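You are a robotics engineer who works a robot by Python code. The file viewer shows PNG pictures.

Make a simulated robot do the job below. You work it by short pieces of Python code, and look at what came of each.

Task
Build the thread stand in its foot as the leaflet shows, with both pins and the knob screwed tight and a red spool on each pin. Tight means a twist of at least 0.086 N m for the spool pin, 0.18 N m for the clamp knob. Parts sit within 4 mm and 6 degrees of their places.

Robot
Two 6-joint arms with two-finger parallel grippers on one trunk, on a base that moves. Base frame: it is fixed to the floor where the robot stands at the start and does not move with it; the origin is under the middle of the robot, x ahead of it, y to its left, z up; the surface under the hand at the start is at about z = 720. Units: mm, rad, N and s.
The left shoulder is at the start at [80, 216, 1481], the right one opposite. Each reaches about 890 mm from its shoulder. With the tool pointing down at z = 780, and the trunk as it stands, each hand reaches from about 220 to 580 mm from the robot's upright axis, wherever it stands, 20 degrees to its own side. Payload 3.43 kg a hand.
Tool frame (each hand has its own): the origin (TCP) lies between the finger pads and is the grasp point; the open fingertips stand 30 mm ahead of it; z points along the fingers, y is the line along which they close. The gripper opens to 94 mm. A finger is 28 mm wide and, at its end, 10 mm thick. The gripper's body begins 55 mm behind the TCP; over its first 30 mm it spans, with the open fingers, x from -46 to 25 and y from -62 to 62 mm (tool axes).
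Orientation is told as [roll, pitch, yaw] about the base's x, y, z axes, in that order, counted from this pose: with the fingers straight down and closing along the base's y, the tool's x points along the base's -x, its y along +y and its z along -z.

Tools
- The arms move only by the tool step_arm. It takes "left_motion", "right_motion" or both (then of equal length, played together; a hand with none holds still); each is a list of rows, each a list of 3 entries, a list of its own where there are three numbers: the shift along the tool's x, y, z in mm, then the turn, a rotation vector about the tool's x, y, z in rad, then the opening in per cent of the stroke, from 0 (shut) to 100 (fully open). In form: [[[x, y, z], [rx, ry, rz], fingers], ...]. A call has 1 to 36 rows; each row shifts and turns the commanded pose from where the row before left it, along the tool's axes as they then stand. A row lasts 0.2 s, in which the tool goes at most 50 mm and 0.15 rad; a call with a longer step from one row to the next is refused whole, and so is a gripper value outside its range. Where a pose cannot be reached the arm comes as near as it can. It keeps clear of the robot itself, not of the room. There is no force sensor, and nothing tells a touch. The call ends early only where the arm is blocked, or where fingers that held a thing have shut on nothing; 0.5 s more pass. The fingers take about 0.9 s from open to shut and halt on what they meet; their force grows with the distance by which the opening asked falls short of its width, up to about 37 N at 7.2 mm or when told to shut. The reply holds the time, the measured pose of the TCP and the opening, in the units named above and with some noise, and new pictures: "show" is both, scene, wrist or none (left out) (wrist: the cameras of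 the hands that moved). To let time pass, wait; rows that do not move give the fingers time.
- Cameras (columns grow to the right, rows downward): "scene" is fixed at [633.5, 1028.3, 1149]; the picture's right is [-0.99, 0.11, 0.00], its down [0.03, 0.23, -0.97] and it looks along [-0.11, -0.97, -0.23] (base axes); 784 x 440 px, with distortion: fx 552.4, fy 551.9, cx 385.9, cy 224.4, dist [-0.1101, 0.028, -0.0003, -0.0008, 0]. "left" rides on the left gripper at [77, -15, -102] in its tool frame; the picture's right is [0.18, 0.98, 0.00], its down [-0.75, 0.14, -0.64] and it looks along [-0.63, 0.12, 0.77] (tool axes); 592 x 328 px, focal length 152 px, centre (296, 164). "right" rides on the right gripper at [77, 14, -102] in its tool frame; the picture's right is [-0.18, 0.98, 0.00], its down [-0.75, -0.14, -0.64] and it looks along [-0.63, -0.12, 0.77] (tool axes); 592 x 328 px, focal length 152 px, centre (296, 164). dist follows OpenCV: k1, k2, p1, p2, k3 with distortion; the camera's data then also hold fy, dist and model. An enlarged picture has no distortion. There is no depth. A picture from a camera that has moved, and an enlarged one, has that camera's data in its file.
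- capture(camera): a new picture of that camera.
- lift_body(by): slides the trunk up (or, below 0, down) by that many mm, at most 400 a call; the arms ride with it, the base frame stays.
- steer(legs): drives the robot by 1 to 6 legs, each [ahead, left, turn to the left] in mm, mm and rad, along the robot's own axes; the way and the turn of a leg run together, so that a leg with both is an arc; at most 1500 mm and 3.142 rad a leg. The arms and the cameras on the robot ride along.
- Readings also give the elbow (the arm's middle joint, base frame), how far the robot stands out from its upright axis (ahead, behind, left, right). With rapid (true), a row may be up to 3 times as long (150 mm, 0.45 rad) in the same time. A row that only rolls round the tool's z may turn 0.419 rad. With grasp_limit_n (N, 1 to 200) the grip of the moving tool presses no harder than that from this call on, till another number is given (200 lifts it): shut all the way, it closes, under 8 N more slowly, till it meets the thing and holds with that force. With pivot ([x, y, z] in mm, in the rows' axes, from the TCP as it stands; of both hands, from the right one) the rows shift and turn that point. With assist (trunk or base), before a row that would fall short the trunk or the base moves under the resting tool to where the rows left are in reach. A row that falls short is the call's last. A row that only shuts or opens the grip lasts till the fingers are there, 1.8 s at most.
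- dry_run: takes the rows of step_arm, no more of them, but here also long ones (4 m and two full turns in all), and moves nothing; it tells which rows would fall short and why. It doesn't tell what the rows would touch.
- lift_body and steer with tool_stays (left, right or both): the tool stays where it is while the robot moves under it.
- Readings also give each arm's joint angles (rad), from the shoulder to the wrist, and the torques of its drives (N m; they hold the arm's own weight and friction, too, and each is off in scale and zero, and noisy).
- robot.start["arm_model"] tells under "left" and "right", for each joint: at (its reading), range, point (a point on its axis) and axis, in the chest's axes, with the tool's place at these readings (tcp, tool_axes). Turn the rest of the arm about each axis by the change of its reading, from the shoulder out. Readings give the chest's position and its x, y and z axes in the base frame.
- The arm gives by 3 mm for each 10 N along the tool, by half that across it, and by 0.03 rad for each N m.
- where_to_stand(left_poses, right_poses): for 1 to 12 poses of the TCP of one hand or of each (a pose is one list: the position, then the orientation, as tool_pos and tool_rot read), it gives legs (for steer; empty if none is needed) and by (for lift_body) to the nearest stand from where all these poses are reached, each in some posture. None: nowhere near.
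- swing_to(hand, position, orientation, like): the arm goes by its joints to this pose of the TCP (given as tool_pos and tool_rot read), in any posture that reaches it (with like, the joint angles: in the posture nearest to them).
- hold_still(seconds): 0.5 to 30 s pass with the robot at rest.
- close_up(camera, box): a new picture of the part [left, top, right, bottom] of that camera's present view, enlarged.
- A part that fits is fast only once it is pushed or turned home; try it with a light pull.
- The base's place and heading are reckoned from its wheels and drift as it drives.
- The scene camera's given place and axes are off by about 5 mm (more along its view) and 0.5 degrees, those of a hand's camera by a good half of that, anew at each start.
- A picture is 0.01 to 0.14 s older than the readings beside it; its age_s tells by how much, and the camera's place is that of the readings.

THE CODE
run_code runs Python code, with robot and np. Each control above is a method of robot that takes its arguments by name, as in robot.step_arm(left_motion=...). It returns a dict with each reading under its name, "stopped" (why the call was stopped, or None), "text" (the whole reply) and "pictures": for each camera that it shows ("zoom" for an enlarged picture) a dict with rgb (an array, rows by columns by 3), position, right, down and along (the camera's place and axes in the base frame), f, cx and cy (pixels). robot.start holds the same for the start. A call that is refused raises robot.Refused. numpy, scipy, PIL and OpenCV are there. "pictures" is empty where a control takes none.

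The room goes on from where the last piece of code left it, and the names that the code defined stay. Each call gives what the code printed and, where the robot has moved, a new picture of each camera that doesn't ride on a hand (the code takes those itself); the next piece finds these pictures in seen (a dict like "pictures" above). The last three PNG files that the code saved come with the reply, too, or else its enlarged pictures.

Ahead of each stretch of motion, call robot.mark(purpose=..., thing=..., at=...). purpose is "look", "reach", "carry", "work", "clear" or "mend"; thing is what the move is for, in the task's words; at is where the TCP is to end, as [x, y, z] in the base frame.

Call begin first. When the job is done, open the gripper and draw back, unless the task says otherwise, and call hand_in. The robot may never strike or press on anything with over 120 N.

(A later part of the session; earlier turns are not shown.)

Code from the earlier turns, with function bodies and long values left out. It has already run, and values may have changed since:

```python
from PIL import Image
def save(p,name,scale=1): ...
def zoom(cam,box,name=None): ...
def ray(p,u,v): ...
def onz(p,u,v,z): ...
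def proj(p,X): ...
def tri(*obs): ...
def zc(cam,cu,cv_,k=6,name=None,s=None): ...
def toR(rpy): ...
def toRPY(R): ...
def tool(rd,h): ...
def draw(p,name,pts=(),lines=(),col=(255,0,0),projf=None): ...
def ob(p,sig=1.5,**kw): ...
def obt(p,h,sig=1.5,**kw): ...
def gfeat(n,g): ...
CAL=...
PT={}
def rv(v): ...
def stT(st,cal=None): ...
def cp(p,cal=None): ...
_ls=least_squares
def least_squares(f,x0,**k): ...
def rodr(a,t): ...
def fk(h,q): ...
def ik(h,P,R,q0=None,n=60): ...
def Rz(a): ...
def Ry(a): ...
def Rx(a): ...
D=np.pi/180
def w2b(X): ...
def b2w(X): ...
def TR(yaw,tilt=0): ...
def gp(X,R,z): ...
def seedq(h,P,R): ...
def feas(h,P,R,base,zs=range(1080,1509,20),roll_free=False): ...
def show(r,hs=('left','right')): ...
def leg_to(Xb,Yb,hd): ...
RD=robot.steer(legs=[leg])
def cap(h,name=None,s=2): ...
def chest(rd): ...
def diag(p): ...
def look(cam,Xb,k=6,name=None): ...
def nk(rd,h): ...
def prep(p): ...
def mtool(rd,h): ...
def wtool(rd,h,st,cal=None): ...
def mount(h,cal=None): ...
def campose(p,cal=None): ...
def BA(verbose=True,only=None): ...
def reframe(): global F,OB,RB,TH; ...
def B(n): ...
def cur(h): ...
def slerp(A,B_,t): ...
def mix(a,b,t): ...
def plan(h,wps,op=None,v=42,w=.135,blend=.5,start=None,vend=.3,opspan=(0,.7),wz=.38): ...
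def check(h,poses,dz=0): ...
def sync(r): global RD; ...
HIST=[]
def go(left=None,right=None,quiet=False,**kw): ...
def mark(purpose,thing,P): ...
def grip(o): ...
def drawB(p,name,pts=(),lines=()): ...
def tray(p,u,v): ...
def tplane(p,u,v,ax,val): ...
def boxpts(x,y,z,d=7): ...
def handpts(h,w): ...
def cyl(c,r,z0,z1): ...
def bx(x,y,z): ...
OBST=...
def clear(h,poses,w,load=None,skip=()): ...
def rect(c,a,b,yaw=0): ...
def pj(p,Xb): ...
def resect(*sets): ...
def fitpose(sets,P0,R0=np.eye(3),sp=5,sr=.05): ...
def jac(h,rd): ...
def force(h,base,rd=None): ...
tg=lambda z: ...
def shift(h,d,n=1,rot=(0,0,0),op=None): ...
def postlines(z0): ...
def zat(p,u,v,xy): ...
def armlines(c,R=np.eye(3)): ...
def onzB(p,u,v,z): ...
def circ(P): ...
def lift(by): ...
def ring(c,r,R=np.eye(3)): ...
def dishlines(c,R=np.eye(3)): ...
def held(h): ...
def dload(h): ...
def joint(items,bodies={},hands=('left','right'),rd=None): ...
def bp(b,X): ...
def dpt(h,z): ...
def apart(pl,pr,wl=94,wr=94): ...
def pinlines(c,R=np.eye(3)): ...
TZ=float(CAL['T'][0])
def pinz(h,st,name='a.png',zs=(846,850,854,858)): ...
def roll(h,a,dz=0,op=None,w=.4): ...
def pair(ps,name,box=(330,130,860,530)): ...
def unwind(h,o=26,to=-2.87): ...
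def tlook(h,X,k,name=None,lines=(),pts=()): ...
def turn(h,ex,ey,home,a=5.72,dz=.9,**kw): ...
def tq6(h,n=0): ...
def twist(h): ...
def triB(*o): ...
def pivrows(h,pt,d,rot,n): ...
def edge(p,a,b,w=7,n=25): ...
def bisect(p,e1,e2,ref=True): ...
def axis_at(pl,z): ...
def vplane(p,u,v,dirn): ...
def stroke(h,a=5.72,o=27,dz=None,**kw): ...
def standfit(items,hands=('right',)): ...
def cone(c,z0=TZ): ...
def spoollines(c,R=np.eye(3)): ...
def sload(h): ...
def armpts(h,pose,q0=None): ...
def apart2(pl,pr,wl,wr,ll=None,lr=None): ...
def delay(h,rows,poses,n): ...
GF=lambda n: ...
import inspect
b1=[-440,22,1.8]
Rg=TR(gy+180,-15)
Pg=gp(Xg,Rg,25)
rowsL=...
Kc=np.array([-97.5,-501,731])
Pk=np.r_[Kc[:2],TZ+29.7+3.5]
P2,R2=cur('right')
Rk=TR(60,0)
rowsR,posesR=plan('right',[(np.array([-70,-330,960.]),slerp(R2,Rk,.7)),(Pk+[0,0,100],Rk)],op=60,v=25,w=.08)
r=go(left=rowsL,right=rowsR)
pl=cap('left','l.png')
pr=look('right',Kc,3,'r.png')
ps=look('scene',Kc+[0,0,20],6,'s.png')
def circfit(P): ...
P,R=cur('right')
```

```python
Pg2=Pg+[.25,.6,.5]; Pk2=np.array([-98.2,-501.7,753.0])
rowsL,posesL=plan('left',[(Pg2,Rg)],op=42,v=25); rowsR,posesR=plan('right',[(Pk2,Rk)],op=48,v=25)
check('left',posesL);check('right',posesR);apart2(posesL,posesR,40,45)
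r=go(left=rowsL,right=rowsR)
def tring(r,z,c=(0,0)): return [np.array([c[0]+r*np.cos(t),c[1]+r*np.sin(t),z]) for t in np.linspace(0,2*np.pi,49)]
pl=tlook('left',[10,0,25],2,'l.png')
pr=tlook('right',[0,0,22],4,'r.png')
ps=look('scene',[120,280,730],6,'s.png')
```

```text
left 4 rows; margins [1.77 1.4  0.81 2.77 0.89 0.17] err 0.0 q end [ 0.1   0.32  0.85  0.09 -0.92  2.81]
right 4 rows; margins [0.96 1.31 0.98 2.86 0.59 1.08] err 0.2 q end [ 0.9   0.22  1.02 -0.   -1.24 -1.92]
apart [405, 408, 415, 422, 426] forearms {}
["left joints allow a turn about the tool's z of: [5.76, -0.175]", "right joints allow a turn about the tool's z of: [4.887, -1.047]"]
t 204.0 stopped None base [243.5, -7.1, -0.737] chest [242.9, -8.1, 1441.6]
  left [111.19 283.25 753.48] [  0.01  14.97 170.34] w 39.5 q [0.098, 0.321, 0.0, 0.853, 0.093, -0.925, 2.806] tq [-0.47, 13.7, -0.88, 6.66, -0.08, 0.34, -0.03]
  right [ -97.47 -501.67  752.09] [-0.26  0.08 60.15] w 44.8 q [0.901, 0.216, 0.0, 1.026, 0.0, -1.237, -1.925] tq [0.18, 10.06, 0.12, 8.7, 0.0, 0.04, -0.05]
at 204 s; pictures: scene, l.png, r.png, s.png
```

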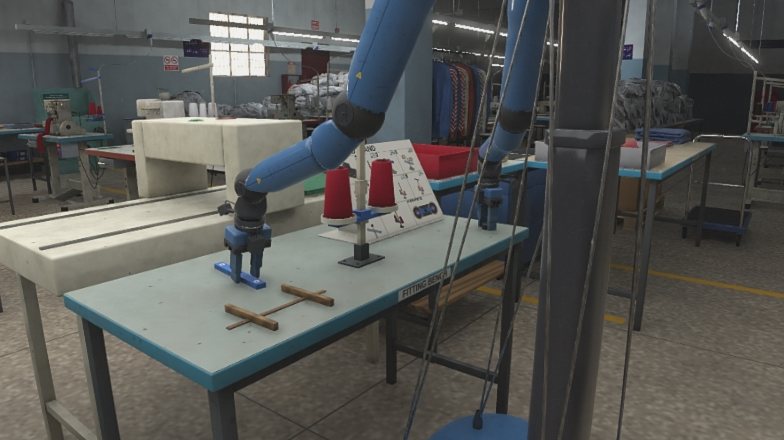

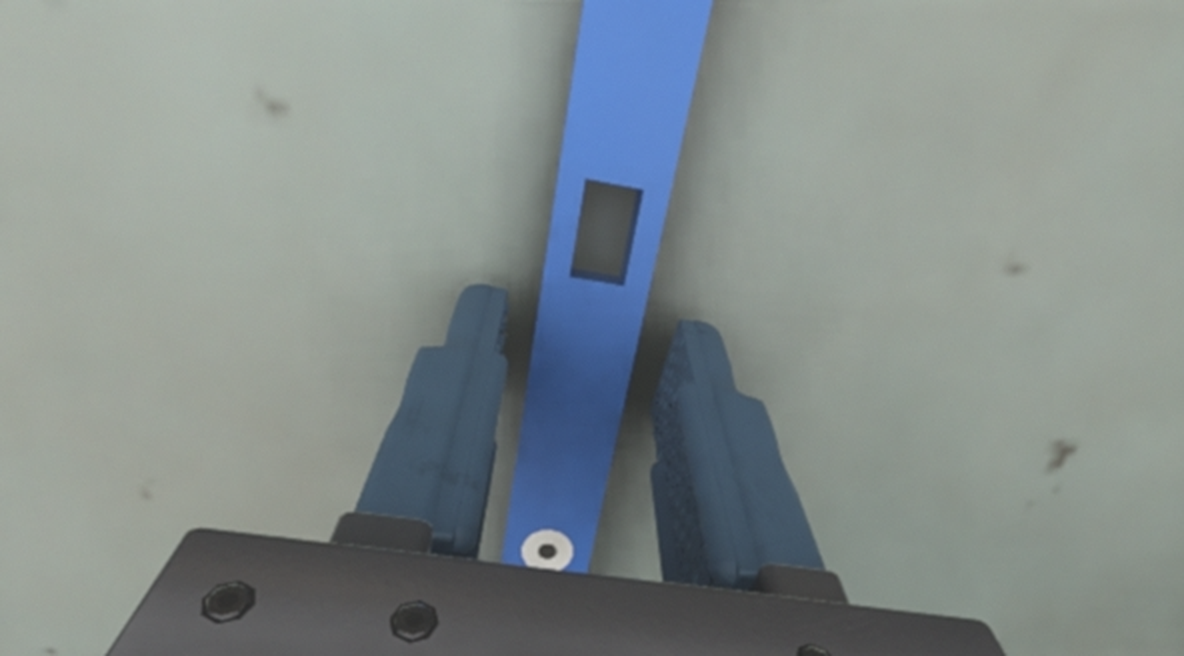

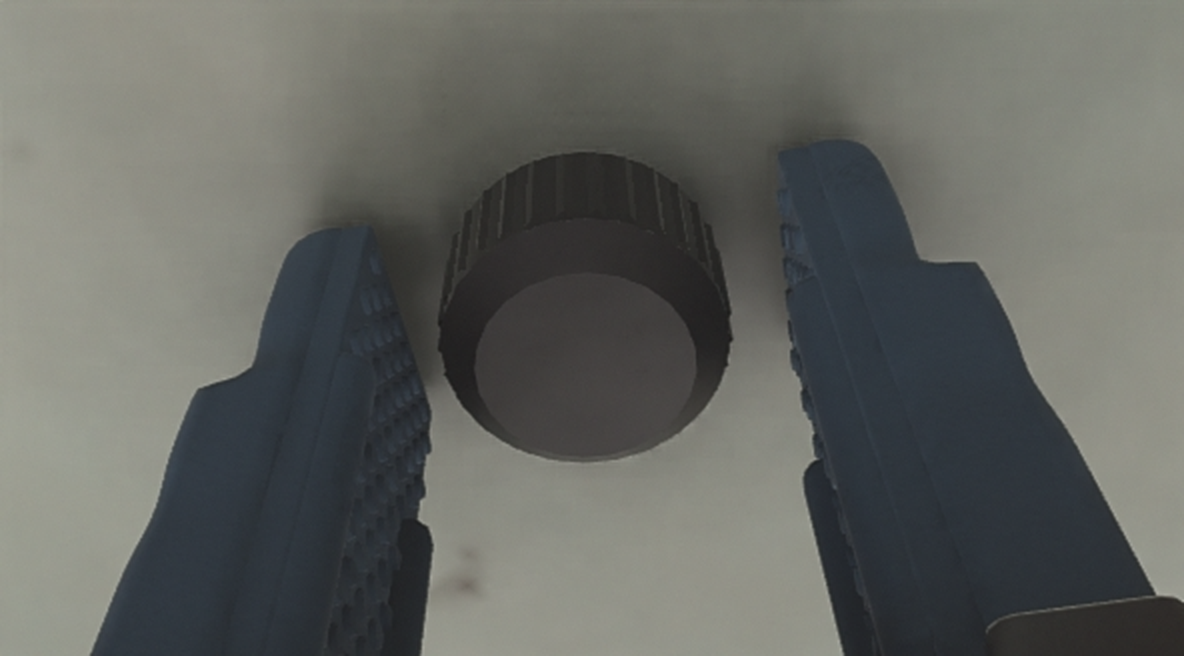

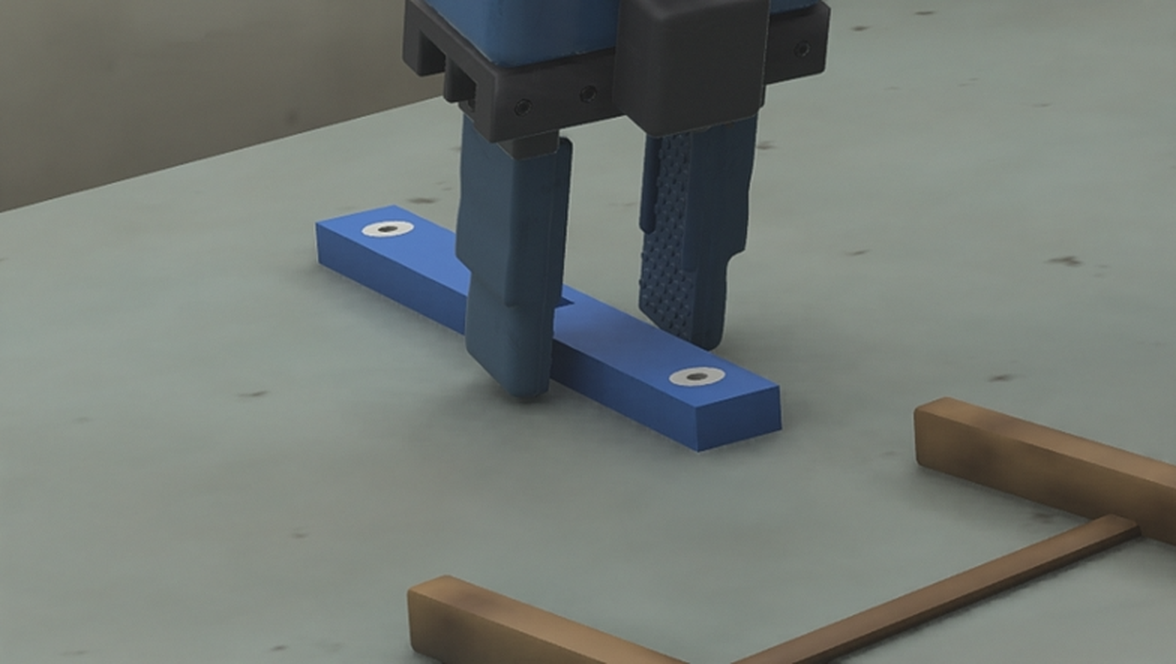

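```python
TOP=((475.5,366),(696,362),(585,273),(585,456))
for z in(11,12,13):
    print(z,circfit([tplane(pr,u,v,2,z) for u,v in TOP]),circfit([tplane(pr,u,v,2,z+4) for u,v in((441,345),(729,340),(585,219),(585,462))]),tplane(pr,585,153,2,z+20))
print(tplane(pr,372,226,2,29.7),tplane(pr,778,152,2,29.7),tplane(pr,430,410,2,29.7))
ps=look('scene',Kc+[0,0,5],6); 
im=Image.fromarray(ps['rgb']).resize((1176,664),Image.LANCZOS).crop((440,220,740,420)).resize((1200,800),Image.LANCZOS).point(lambda x:min(255,x*2)); im.save('s.png')
```

```text
11 (array([ 1.87, -0.58]), np.float64(11.733836263360876)) (array([ 1.8 , -0.61]), np.float64(15.698315611383968)) [17.    2.41 31.  ]
12 (array([ 1.2 , -0.68]), np.float64(11.842587847712927)) (array([ 1.15, -0.71]), np.float64(15.838609701003357)) [16.55  2.35 32.  ]
13 (array([ 0.52, -0.78]), np.float64(11.951339432064982)) (array([ 0.49, -0.8 ]), np.float64(15.97890379062275)) [16.1   2.28 33.  ]
[ 13.48 -23.06  29.7 ] [13.68 23.38 29.7 ] [-13.08 -23.19  29.7 ]
at 204 s; pictures: s.png
```

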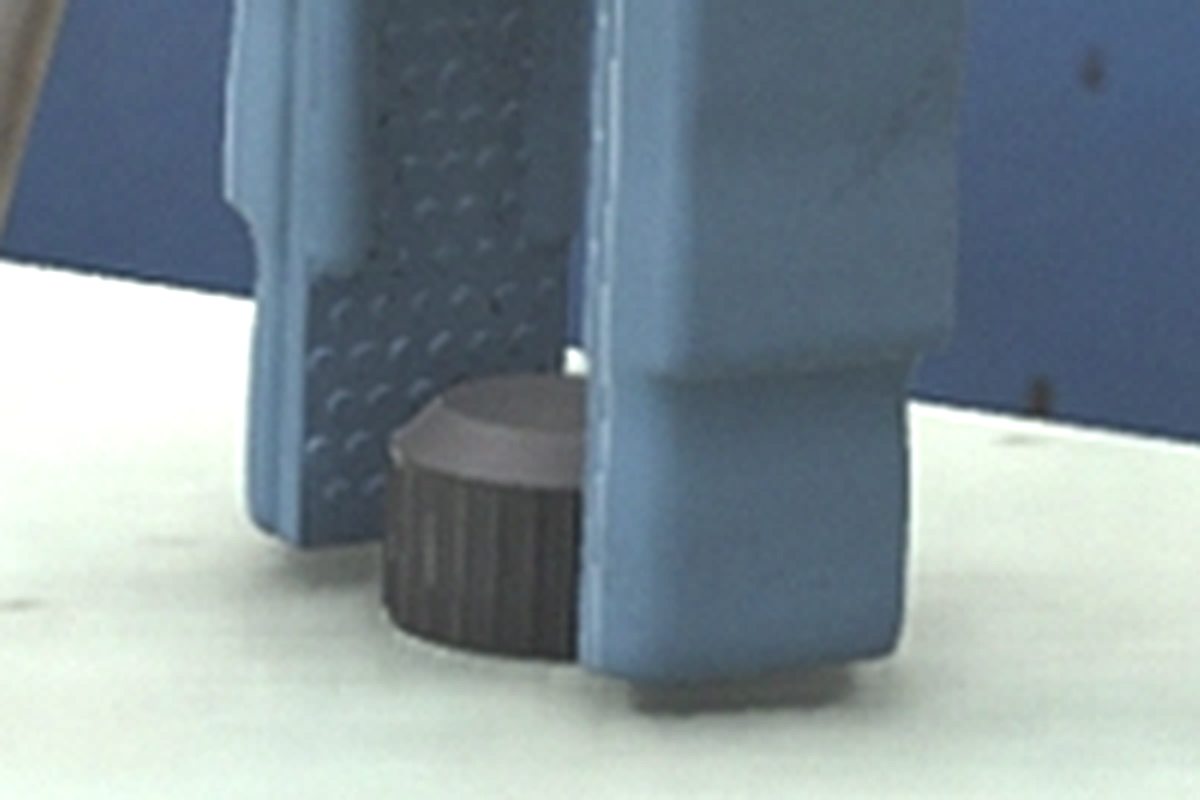

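```python
r=go(left=[[[0,0,0],[0,0,0],36]]+grip(0),right=[[[.6,-.7,0],[0,0,0],43]]+grip(0),grasp_limit_n=200)
pl=tlook('left',[25,0,25],2,'l.png')
pr=tlook('right',[0,0,22],4,'r.png')
```

```text
["left joints allow a turn about the tool's z of: [5.76, -0.175]", "right joints allow a turn about the tool's z of: [4.887, -1.047]"]
t 205.1 stopped None base [243.5, -7.1, -0.737] chest [243.1, -8.3, 1441.6]
  left [111.35 282.58 754.34] [ -0.03  14.95 170.37] w 22.9 q [0.096, 0.321, 0.0, 0.855, 0.093, -0.927, 2.808] tq [-0.26, 13.53, -0.87, 6.13, -0.14, 0.35, -0.07]
  right [ -97.86 -502.07  752.97] [-0.24  0.12 60.18] w 30.6 q [0.902, 0.22, 0.0, 1.023, 0.0, -1.237, -1.929] tq [0.03, 10.04, -0.09, 8.65, -0.03, 0.08, -0.05]
at 205 s; pictures: scene, l.png, r.png
```

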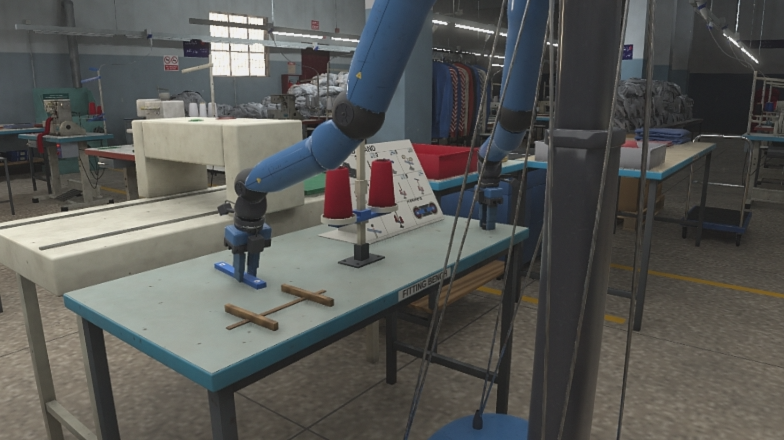

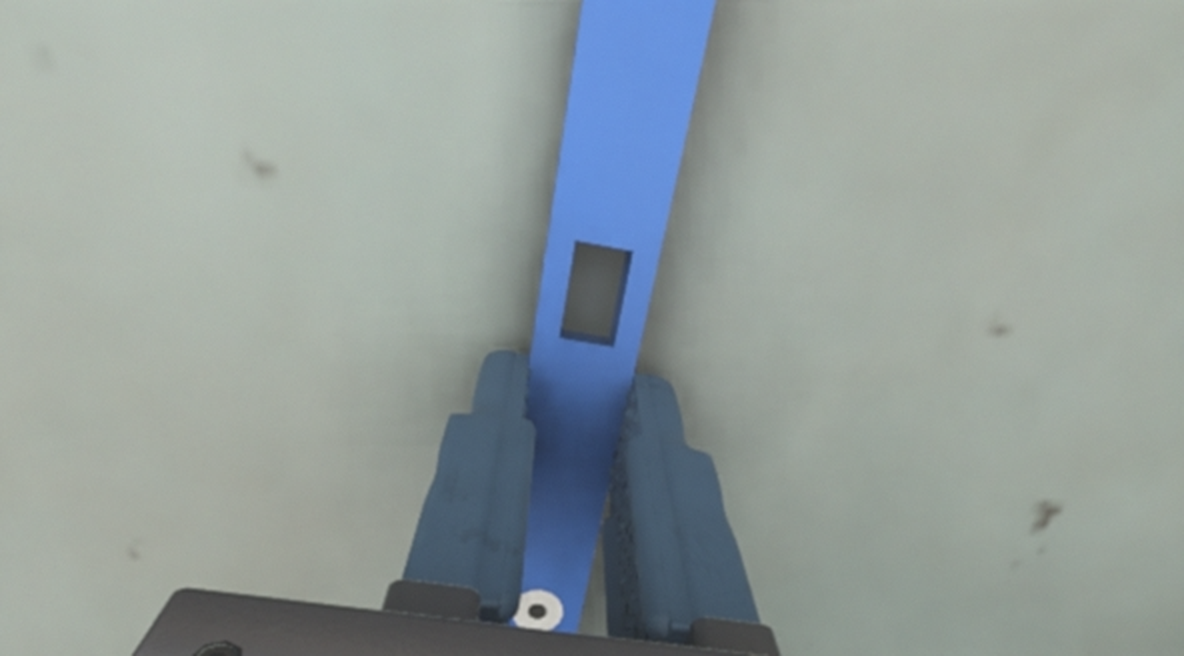

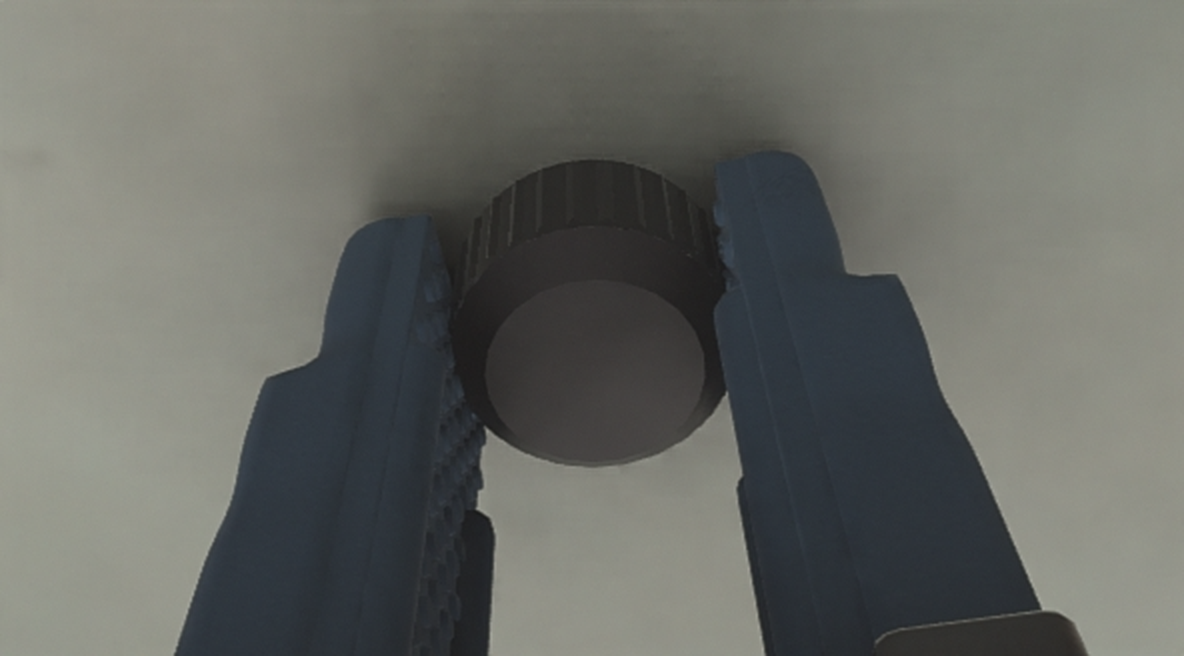

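```python
P,R=cur('left')
hc=np.array([onzB(pl,u,v,732) for u,v in((575,240),(633,251),(614,347),(560,338))]); print(hc, hc.mean(0))
Gh=R.T@(np.r_[hc.mean(0)[:2],TZ]-P)   # hole centre, bottom face
Gup=R.T@np.array([0,0,1.]); print(Gh,Gup,np.arctan2(Gup[0],-Gup[2])/D)
Gx=np.cross([0,1.,0],-Gup); Gx/=np.linalg.norm(Gx); GR=np.c_[Gx,np.cross(Gup,Gx),Gup]; print(GR)
LOADG=boxpts((-105,105),(-12,12),(0,12),12)@GR.T+Gh
LOADK=boxpts((-16,16),(-16,16),(12,33))
plg=cap('left','l.png'); 
for z in(12,12.6,13): print(z,circfit([tplane(pr,u,v,2,z) for u,v in((486,371),(704.5,368),(595,280),(595,461))]),tplane(pr,595,159,2,z+20))
OBST.pop('guide',None);OBST.pop('knob',None)
def fz(h,P,R,base,z=1508):
    Q=Rz(base[2]*D);p=Q.T@(P-np.array([base[0],base[1],z]));r=Q.T@R;q,e,mg=ik(h,p,r,seedq(h,p,r),40);return round(e,1),q.round(2).tolist(),round(mg[:5].min(),2)
for X in(-620,-640,-660,-680,-700,-720):
    b=[X,22,1.8];Rg2=TR(90,-15)
    print(X,'K',fz('right',np.array([0,0,1228.]),TR(90,0),b),fz('right',np.array([0,0,1198.]),TR(90,0),b))
    print('     G',fz('left',np.array([0,0,1195.])-Rg2@Gh,Rg2,b),fz('left',np.array([0,0,1155.])-Rg2@Gh,Rg2,b))
print({k:v for k,v in RD.items() if 'stand' in k or 'out' in k})
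```

```text
[[158.96 281.16 732.  ]
 [156.9  268.72 732.  ]
 [136.52 271.97 732.  ]
 [138.51 284.27 732.  ]] [147.72 276.53 732.  ]
[26.83 -0.1  42.44] [ 0.26 -0.   -0.97] 14.951212062588374
[[ 0.97 -0.    0.26]
 [-0.   -1.   -0.  ]
 [ 0.26  0.   -0.97]]
12 (array([0.25, 0.19]), np.float64(11.790954572812561)) [15.64  3.33 32.  ]
12.6 (array([-0.16,  0.13]), np.float64(11.855921031527783)) [15.36  3.29 32.6 ]
13 (array([-0.44,  0.1 ]), np.float64(11.899232004004594)) [15.18  3.27 33.  ]
-620 K (np.float64(0.0), [-0.31, 0.8, 1.38, 0.0, -2.18, -1.23], np.float64(-0.17)) (np.float64(0.0), [-0.31, 0.76, 1.36, 0.0, -2.12, -1.23], np.float64(-0.11))
     G (np.float64(0.0), [-0.3, 0.79, 1.38, 0.29, -2.08, 1.99], np.float64(-0.07)) (np.float64(0.0), [-0.3, 0.74, 1.34, 0.28, -1.99, 1.96], np.float64(0.02))
-640 K (np.float64(0.0), [-0.3, 0.85, 1.28, 0.0, -2.13, -1.24], np.float64(-0.12)) (np.float64(0.0), [-0.3, 0.81, 1.25, 0.0, -2.06, -1.24], np.float64(-0.06))
     G (np.float64(0.0), [-0.29, 0.84, 1.27, 0.28, -2.03, 1.97], np.float64(-0.02)) (np.float64(0.0), [-0.29, 0.8, 1.23, 0.27, -1.94, 1.94], np.float64(0.06))
-660 K (np.float64(0.0), [-0.29, 0.91, 1.16, 0.0, -2.07, -1.25], np.float64(-0.06)) (np.float64(0.0), [-0.29, 0.87, 1.14, 0.0, -2.01, -1.25], np.float64(0.0))
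     G (np.float64(0.0), [-0.28, 0.9, 1.15, 0.28, -1.97, 1.94], np.float64(0.03)) (np.float64(0.0), [-0.28, 0.86, 1.11, 0.27, -1.89, 1.91], np.float64(0.12))
-680 K (np.float64(0.0), [-0.28, 0.97, 1.03, 0.0, -2.0, -1.26], np.float64(0.0)) (np.float64(0.0), [-0.28, 0.94, 1.0, 0.0, -1.94, -1.26], np.float64(0.07))
     G (np.float64(0.0), [-0.27, 0.97, 1.02, 0.27, -1.91, 1.91], np.float64(0.1)) (np.float64(0.0), [-0.27, 0.93, 0.97, 0.26, -1.82, 1.89], np.float64(0.18))
-700 K (np.float64(0.1), [-0.27, 1.04, 0.88, 0.0, -1.92, -1.27], np.float64(0.08)) (np.float64(0.1), [-0.27, 1.02, 0.84, 0.0, -1.86, -1.27], np.float64(0.15))
     G (np.float64(0.1), [-0.27, 1.05, 0.86, 0.26, -1.83, 1.88], np.float64(0.18)) (np.float64(0.1), [-0.27, 1.01, 0.79, 0.26, -1.74, 1.86], np.float64(0.27))
-720 K (np.float64(0.0), [-0.26, 1.14, 0.68, 0.0, -1.82, -1.28], np.float64(0.19)) (np.float64(0.0), [-0.26, 1.12, 0.63, 0.0, -1.75, -1.28], np.float64(0.26))
     G (np.float64(0.0), [-0.26, 1.15, 0.64, 0.26, -1.72, 1.85], np.float64(0.28)) (np.float64(0.1), [-0.26, 1.14, 0.54, 0.26, -1.62, 1.82], np.float64(0.39))
{"left joints allow a turn about the tool's z of": [5.76, -0.175], "right joints allow a turn about the tool's z of": [4.887, -1.047], 'stands out': [630.0, 363.0, 347.0, 617.0]}
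at 205 s; pictures: l.png
```

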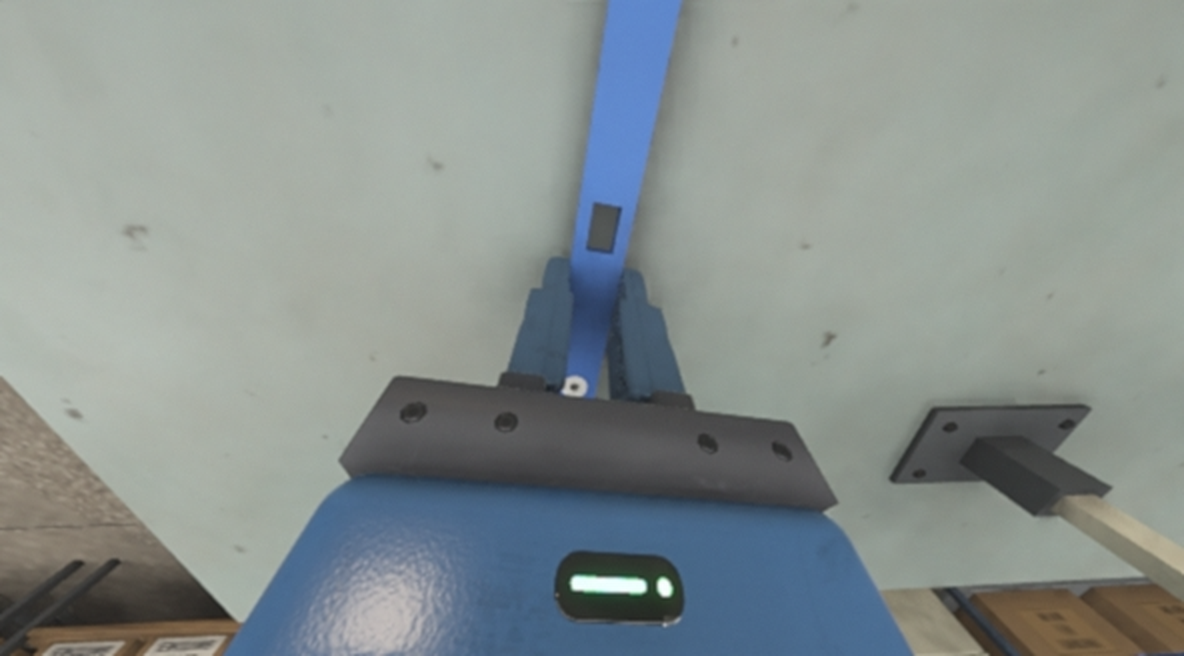

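```python
print(onzB(plg,75,562,0),onzB(plg,118,560,0),onzB(plg,150,627,0),onzB(plg,1000,590,0))
pics={k:v for k,v in globals().items() if isinstance(v,dict) and 'rgb' in v and v.get('cam') in('left','right') and abs(v['f']-152)<3}
pics['now_r']=cap('right')
gx,gyy=np.meshgrid(np.arange(0,-2000,-6.),np.arange(1000,-1000,-6.),indexing='ij')
W=b2w(np.c_[gx.ravel(),gyy.ravel(),np.zeros(gx.size)])
from PIL import ImageDraw
tiles=[]
for k,p in pics.items():
    c=cp(p);d=b2w([-1000,20,0])-c['position']
    if d@c['along']<=0: continue
    uv=proj(c,b2w([-1000,20,0]))/p['s']
    if not(0<uv[0]<592 and 0<uv[1]<328): continue
    dz=(W-c['position'])@c['along'];q=proj(c,W)/p['s'];ok=(dz>1)&(q[:,0]>0)&(q[:,0]<591)&(q[:,1]>0)&(q[:,1]<327)
    im=np.zeros((gx.size,3),np.uint8);im[ok]=p['rgb'][q[ok,1].astype(int),q[ok,0].astype(int)]
    t=Image.fromarray(im.reshape(*gx.shape,3));dr=ImageDraw.Draw(t);dr.text((3,3),k,fill=(255,255,0));dr.ellipse([(1000-22-363)/6,(707-363)/6,(1000-22+363)/6,(707+363)/6],outline=(255,0,0));tiles.append(t)
print(len(pics),len(tiles))
if tiles:
    n=min(len(tiles),12);o=Image.new('RGB',(334*min(n,4),334*((n+3)//4)))
    for i,t in enumerate(tiles[:n]): o.paste(t,(334*(i%4),334*(i//4)))
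    o.save('map.png')
```

```text
[-1345.46  2484.81     0.  ] [-1343.79  2308.91    -0.  ] [-1920.56  2503.62     0.  ] [-1990.88 -2211.6      0.  ]
8 3
at 205 s; pictures: map.png
```

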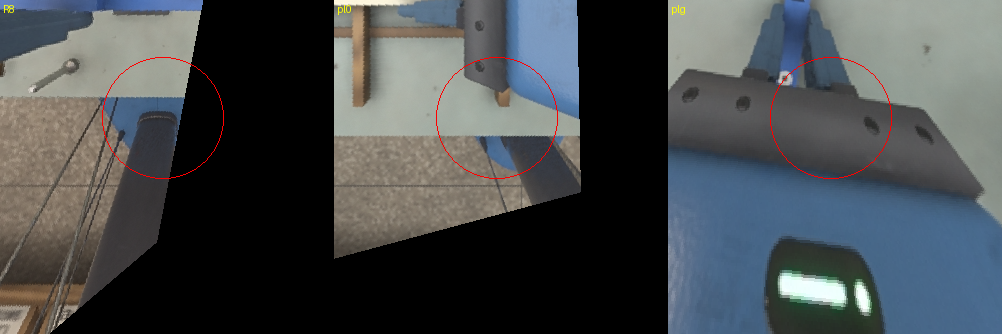

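```python
Rg2=TR(90,-15); mark('carry','guide arm',np.array([0,0,1155.5])-Rg2@Gh)
lift(66)
plA=cap('left'); prA=cap('right')
print(leg_to(-707,14,1.8))
r=robot.steer(legs=[[-268,0,0]]); sync(r); HIST.append(r); show(r)
CAL['st2']=CAL['st1'].copy(); ST=2
pl=cap('left','l.png'); pr=cap('right','r.png')
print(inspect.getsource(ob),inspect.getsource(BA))
```

```text
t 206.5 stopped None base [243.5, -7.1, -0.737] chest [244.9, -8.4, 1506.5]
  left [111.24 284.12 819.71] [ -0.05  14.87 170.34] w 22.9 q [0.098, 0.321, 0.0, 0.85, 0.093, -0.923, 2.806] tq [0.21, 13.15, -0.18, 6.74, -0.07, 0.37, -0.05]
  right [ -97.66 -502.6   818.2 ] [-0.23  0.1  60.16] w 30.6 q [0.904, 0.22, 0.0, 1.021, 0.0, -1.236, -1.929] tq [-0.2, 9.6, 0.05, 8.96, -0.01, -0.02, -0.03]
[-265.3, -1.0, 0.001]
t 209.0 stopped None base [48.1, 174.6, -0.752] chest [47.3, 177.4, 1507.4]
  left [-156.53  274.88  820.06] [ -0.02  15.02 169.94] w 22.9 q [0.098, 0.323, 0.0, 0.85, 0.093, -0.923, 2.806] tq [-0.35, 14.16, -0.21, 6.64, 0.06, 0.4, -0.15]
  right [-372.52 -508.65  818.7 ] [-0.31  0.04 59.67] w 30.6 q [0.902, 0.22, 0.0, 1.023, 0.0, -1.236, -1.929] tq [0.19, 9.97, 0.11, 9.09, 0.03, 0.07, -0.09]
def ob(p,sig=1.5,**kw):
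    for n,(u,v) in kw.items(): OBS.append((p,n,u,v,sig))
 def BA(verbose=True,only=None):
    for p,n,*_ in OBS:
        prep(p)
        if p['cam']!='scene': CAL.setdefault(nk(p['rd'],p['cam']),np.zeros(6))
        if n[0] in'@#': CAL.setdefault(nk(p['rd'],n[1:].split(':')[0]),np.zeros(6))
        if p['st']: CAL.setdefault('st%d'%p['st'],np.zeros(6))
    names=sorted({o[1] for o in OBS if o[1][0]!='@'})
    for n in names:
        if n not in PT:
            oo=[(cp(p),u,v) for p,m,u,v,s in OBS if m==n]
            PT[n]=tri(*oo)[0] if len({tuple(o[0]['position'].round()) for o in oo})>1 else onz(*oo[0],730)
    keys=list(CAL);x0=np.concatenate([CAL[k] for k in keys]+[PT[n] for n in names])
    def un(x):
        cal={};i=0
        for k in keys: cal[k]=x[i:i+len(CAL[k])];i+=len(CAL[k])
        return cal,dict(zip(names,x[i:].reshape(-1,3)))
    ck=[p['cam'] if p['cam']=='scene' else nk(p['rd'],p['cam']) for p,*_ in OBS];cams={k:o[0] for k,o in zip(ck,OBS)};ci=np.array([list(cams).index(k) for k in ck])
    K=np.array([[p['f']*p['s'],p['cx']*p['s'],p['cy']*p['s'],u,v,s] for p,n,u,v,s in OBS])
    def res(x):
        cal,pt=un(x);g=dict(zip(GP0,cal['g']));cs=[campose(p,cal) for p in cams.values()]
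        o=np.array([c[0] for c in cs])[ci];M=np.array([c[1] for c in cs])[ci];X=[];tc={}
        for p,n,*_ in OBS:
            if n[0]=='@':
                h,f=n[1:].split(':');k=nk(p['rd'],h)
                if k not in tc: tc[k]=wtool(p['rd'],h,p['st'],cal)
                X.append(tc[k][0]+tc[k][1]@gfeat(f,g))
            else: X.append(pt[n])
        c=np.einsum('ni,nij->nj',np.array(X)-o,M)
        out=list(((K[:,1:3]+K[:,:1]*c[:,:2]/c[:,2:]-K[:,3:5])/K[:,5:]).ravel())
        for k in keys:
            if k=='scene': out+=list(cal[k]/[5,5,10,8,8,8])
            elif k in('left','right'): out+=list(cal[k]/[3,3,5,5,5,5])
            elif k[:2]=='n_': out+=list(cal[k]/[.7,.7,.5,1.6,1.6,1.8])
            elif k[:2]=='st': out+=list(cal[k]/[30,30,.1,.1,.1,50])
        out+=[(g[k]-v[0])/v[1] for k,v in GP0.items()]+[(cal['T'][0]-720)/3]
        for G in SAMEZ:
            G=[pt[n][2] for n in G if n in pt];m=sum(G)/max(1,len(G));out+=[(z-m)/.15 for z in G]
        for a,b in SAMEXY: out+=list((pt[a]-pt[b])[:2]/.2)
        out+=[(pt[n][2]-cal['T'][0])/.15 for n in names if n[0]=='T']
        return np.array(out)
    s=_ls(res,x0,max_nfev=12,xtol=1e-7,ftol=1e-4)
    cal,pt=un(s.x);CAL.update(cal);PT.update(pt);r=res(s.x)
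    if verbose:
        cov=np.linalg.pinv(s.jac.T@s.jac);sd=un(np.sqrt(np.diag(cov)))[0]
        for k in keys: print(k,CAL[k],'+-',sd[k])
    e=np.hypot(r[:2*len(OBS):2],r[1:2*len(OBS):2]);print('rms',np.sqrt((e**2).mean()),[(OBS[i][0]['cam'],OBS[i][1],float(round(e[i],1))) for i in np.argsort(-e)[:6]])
at 209 s; pictures: scene, l.png, r.png
```

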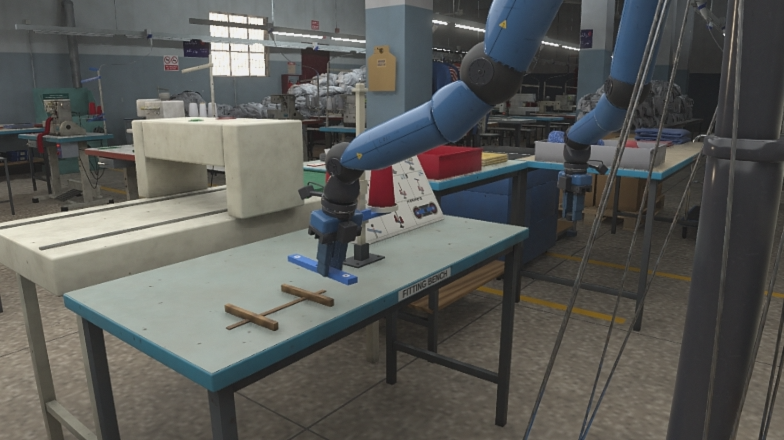

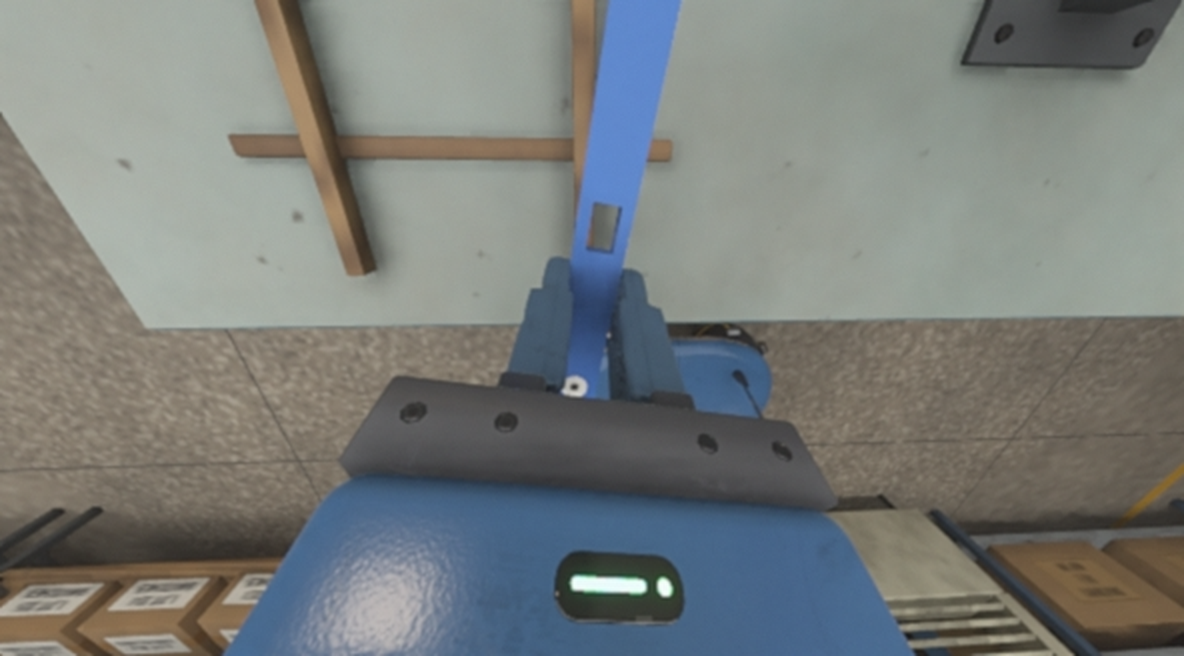

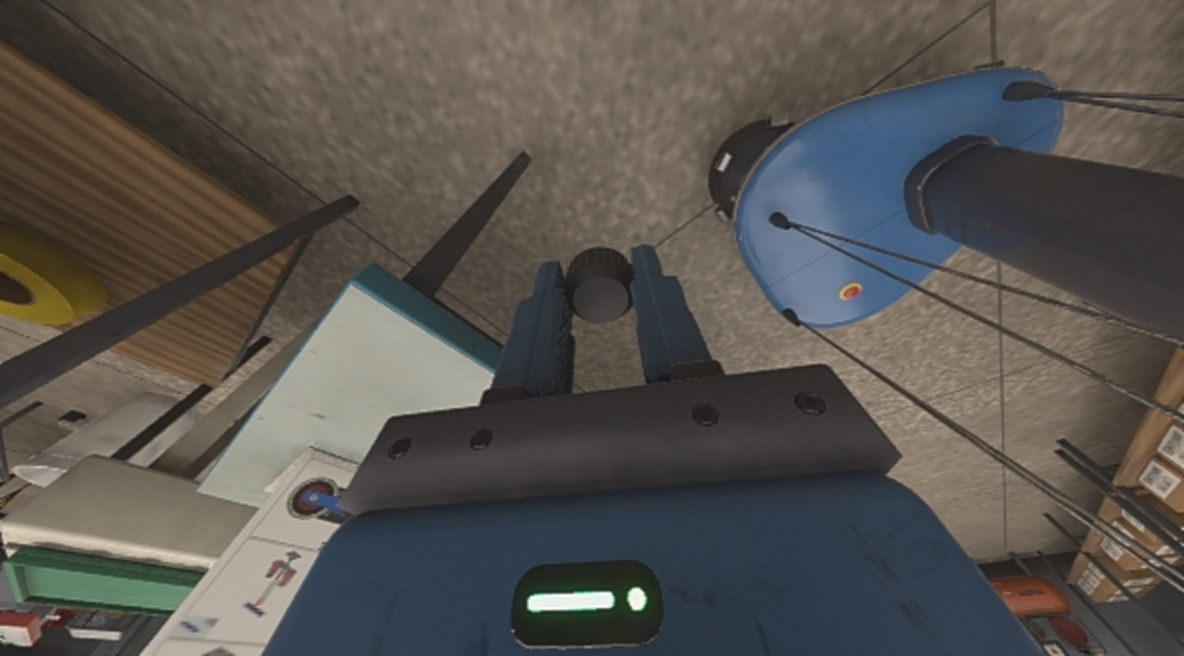

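```python
for u,v,z in((1004,33,726.5),(1143,37,726.5),(145,329,TZ),(530,324,TZ),(1183,316,TZ)): print(onzB(pl,u,v,z))
for n in('sA','sB','sC','sD'): print(n,B(n))
print(onzB(pr,352,283,TZ),onzB(pr,495,373,TZ),onzB(pr,198,490,TZ))
print({n:B(n).round(1).tolist() for n in PT if n[0]=='T'})
P,R=cur('left');ps=look('scene',P+R@Gh,6); drawB(ps,'s.png',[P+R@(Gh+GR@np.array(x)) for x in((85,0,12),(-85,0,12),(-105,12,0),(-105,-12,0),(105,12,0))])
P,R=cur('right');ps2=look('scene',P,6); drawB(ps2,'s2.png',[P+R@np.array([x,y,29.7]) for x in(-13.5,13.5) for y in(-16,16)],[[P+R@x for x in tring(12,12.6)]])
```

```text
[-25.62  43.12 726.5 ]
[-25.69 -40.23 726.5 ]
[-199.23  597.51  720.27]
[-199.91  317.71  720.27]
[-201.7  -235.63  720.27]
sA [-22.04 -42.09 727.94]
sB [-21.85  41.8  727.96]
sC [ 22.06  41.97 727.97]
sD [ 22.05 -42.06 727.94]
[-206.2  -596.03  720.27] [-206.1  -464.67  720.27] [ 344.49 -596.92  720.27]
{'T1': [6.0, -547.5, 720.3], 'T2': [-50.2, -472.8, 720.3], 'T4': [-143.3, 347.1, 720.3], 'T6': [321.0, -14.6, 720.3], 'T7': [323.5, 11.6, 720.3], 'T_a1': [-117.8, -289.0, 720.3], 'T_a3': [-144.7, -82.0, 720.3], 'T_a4': [-113.9, -77.8, 720.3], 'T_g1': [46.1, 306.6, 720.3], 'T_g2': [42.0, 283.0, 720.3], 'T_g3': [252.8, 272.3, 720.3], 'T5': [26.7, 221.6, 720.3], 'T8': [60.0, -7.5, 720.2]}
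at 209 s; pictures: s.png, s2.png
```

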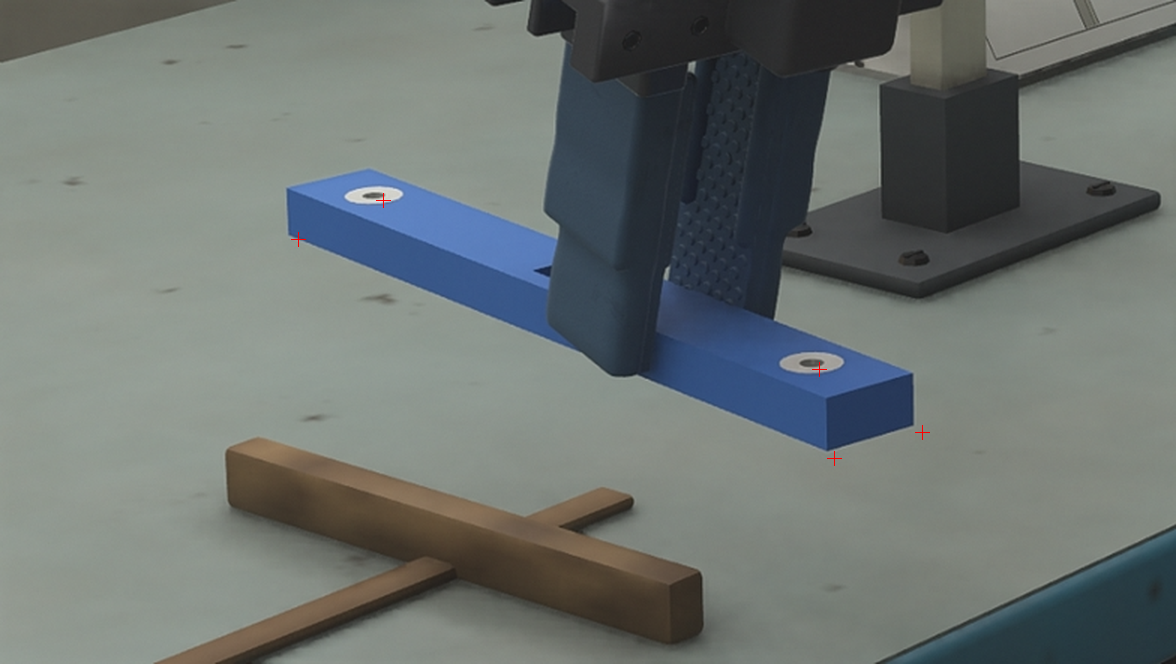

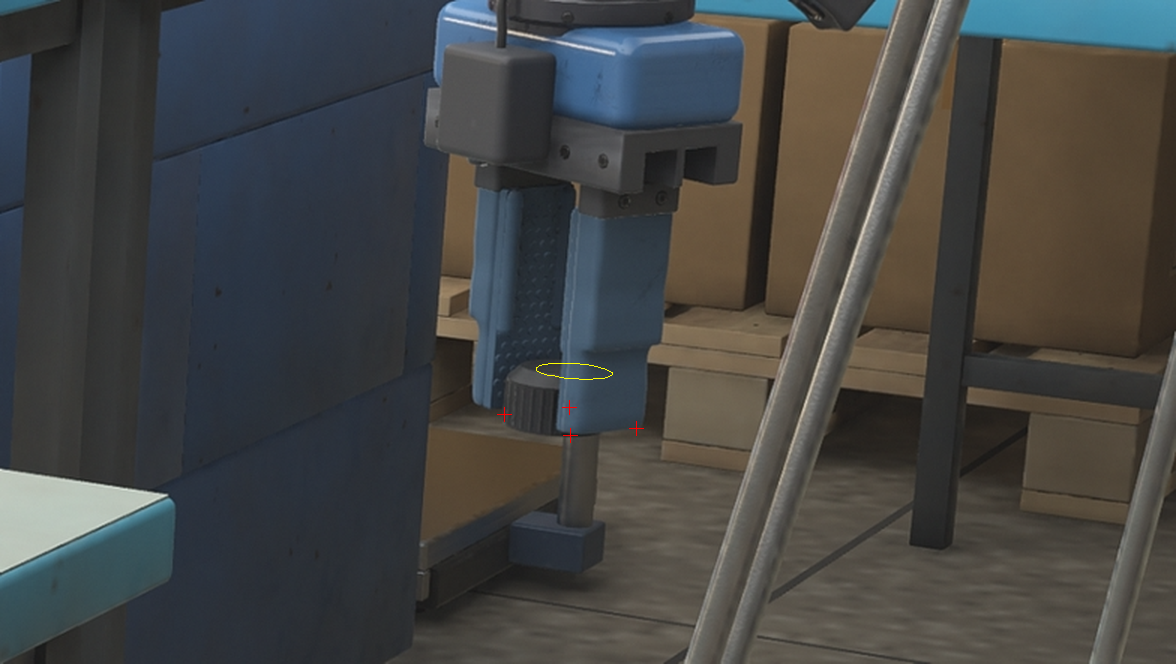

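```python
def stfit(items):
    s0=CAL['st2'].copy()
    def res(x):
        CAL['st2']=s0+np.array([x[0],x[1],0,0,0,x[2]])
        for i,h in enumerate(('left','right')): CAL[nk(RD,h)]=x[3+6*i:9+6*i].copy()
        fr={None:(np.zeros(3),np.eye(3)),'left':cur('left'),'right':cur('right')};out=[]
        for p,f,X,u,v in items:
            X=B(X) if isinstance(X,str) else np.array(X,float);q=proj(cp(p),b2w(X@fr[f][1].T+fr[f][0]))
            if X.ndim==2:
                d=(q[1]-q[0])/np.linalg.norm(q[1]-q[0]);e=np.array([u,v])-q[0];out.append((d[0]*e[1]-d[1]*e[0])/1.5)
            else: out+=list((q-[u,v])/1.5)
        return np.r_[out,x[3:]/np.tile([.7,.7,.7,2,2,2],2)]
    s=_ls(res,np.zeros(15));print(s.x[:3],res(s.x).round(1))
G=lambda *x:Gh+GR@np.array(x,float)
stfit([(pl,None,'sB',1004,33),(pl,None,'sA',1143,37),(pl,None,[(-197,0,TZ),(-197,500,TZ)],145,329),(pl,None,[(-197,0,TZ),(-197,500,TZ)],1183,316),
(ps,'left',G(85,0,12),374,195),(ps,'left',G(-85,0,12),811.5,363),(ps,'left',G(-105,12,0),827,450),(ps,'left',G(-105,-12,0),914,426),(ps2,'right',(13.5,-16,29.7),491,409),(ps2,'right',(13.5,16,29.7),557,431)][:8]+[(ps2,'right',(-13.5,-16,29.7),491,410),(ps2,'right',(-13.5,16,29.7),557,431)])
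show(RD)
P,R=cur('left'); P2,R2=cur('right')
Pgf=np.array([0,0,1179+9.])-Rg2@Gh
rowsL,posesL=plan('left',[(np.array([-110,270,1120.]),slerp(R,Rg2,.55)),(Pgf+[-25,60,40],Rg2),(Pgf,Rg2)],blend=[(.6,.5),(.5,.7),(.5,.5)])
check('left',posesL); clear('left',posesL,23,LOADG)
for p,r in posesL: print(p.round(0),(p+r@Gh).round(0),(p+r@G(105,0,0)).round(0))
for Po,Ro in ((np.array([-90,-150,1170.]),TR(20,45)),(np.array([-100,-130,1150.]),TR(10,55))):
    rowsR,posesR=plan('right',[(Po,Ro)])
    check('right',posesR); clear('right',posesR,31,LOADK); apart2(posesL,posesR,23,31,LOADG,LOADK)
    t,M=mount('right',CAL);c=(Ro.T@(np.array([0,0,1165.])-Po)-t)@M;print('cam',Po+Ro@t,'px',2*(np.array([296,164])+152*c[:2]/c[2]))
    print(robot.dry_run(right_motion=rowsR)['text'])
print(robot.dry_run(left_motion=rowsL)['text'])
```

```text
[ 2.34 -3.56  2.41] [ 0.8  0.4  0.8  1.1  0.5 -0.3  1.1 -0.5  0.1 -0.2 -0.1  0.7 -0.2 -0.6  0.2  0.3 -0.3  0.   0.2  0.   0.7 -0.8  0.7  0.1 -0.2 -0.   0.5 -0.  -0.   0. ]
t 209.0 stopped None base [48.1, 174.6, -0.752] chest [47.3, 177.4, 1507.4]
  left [-152.95  273.71  820.57] [  0.09  15.04 170.12] w 22.9 q [0.098, 0.323, 0.0, 0.85, 0.093, -0.923, 2.806] tq [-0.35, 14.16, -0.21, 6.64, 0.06, 0.4, -0.15]
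  right [-367.2  -510.54  819.07] [-0.31  0.04 59.81] w 30.6 q [0.902, 0.22, 0.0, 1.023, 0.0, -1.236, -1.929] tq [0.19, 9.97, 0.11, 9.09, 0.03, 0.07, -0.09]
left 16 rows; margins [ 1.62  1.11  0.78  2.58 -0.04  0.19] err 0.1 q end [-0.24  1.05  0.82  0.26 -1.81  1.87]
clearance {'spL': (66.1, 5), 'upper': (5.0, 11), 'ucol': (20.9, 11)}
[-153.  274.  821.] [-117.  267.  787.] [-13. 249. 787.]
[-151.  274.  837.] [-114.  266.  803.] [-12. 243. 803.]
[-146.  273.  868.] [-111.  262.  834.] [-10. 232. 834.]
[-140.  273.  910.] [-106.  258.  876.] [-10. 217. 876.]
[-134.  272.  951.] [-102.  254.  917.] [-10. 203. 917.]
[-128.  270.  992.] [-97. 248. 958.] [-12. 188. 958.]
[-120.  264. 1033.] [-92. 240. 999.] [-14. 170. 999.]
[-111.  255. 1073.] [ -86.  228. 1039.] [ -17.  149. 1039.]
[-101.  242. 1111.] [ -79.  212. 1077.] [ -19.  125. 1077.]
[ -89.  223. 1146.] [ -71.  190. 1112.] [ -22.   98. 1112.]
[ -75.  198. 1177.] [ -62.  164. 1143.] [ -23.   66. 1143.]
[ -60.  169. 1203.] [ -51.  133. 1169.] [ -23.   32. 1169.]
[ -45.  136. 1224.] [ -39.  100. 1190.] [ -22.   -4. 1190.]
[ -28.  101. 1239.] [ -26.   64. 1205.] [ -19.  -40. 1205.]
[ -13.   67. 1240.] [ -13.   30. 1206.] [ -12.  -75. 1206.]
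[  -4.   47. 1229.] [  -4.   10. 1195.] [  -4.  -95. 1195.]
[  -0.   37. 1222.] [  -0.    0. 1188.] [  -0. -105. 1188.]
right 16 rows; margins [0.96 1.19 0.6  2.49 0.43 1.07] err 0.0 q end [ 0.03  0.22  1.96  0.25 -1.44 -0.29]
clearance {'table': (68.9, 0)}
apart [426, 417, 404, 392, 384, 381, 380, 381, 384, 385, 342, 284, 225, 169, 116, 78, 61] forearms {}
cam [-207.53 -181.75 1185.73] px [752.66 310.96]
every row is in reach
right 16 rows; margins [0.96 1.1  0.56 2.47 0.54 1.07] err 0.0 q end [-0.09  0.07  1.99  0.06 -1.11 -0.07]
clearance {'table': (68.7, 0)}
apart [426, 417, 402, 389, 380, 375, 374, 376, 380, 385, 338, 280, 223, 169, 119, 84, 70] forearms {}
cam [-222.13 -141.02 1144.43] px [760.26 306.68]
every row is in reach
left hand would fall short: row 11 (row 11: joint 5 at its end (1 is at the shoulder); short by 42.0 mm and 0.105 rad; another posture of the arm reaches the last pose; with assist the robot looks for a place from which the rows are in reach)
at 209 s; pictures: scene
```

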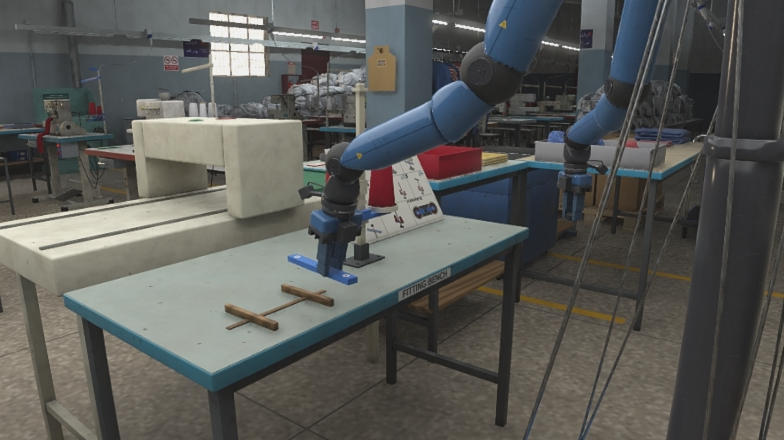

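```python
rowsL,posesL=plan('left',[(np.array([-5,255,1225.]),slerp(R,Rg2,.65)),(Pgf+[4,50,20],Rg2),(Pgf,Rg2)],blend=[(.45,.5),(.5,.7),(.5,.5)])
check('left',posesL); clear('left',posesL,23,LOADG)
print([round(float(OBST['upper'](LOADG@r.T+p).min())) for p,r in posesL])
print(robot.dry_run(left_motion=rowsL)['text'])
Po,Ro=np.array([-95,-165,1185.]),TR(16,50)
rowsR,posesR=plan('right',[(Po,Ro)],v=39)
check('right',posesR); clear('right',posesR,31,LOADK); apart2(posesL,posesR,23,31,LOADG,LOADK)
t,M=mount('right',CAL)
for z in(1150,1200):
    c=(Ro.T@(np.array([0,0,z])-Po)-t)@M;print('cam',Po+Ro@t,'px',2*(np.array([296,164])+152*c[:2]/c[2]))
print(robot.dry_run(right_motion=rowsR)['text'])
```

```text
left 17 rows; margins [1.62 1.11 0.79 2.59 0.07 0.19] err 0.2 q end [-0.24  1.05  0.82  0.26 -1.81  1.87]
clearance {'upper': (8.0, 16), 'ucol': (32.0, 16)}
[247, 236, 217, 198, 185, 174, 163, 153, 141, 127, 109, 83, 48, 23, 23, 20, 13, 8]
every row is in reach
right 17 rows; margins [0.96 1.17 0.53 2.46 0.44 1.07] err 0.0 q end [ 0.05  0.18  2.03  0.24 -1.37 -0.25]
clearance {'table': (68.8, 0)}
apart [426, 418, 407, 397, 392, 390, 392, 398, 405, 415, 423, 406, 344, 267, 191, 124, 83, 64] forearms {}
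cam [-215.33 -188.73 1190.1 ] px [773.19 255.06]
cam [-215.33 -188.73 1190.1 ] px [782.86 316.85]
every row is in reach
at 209 s; pictures: scene
```

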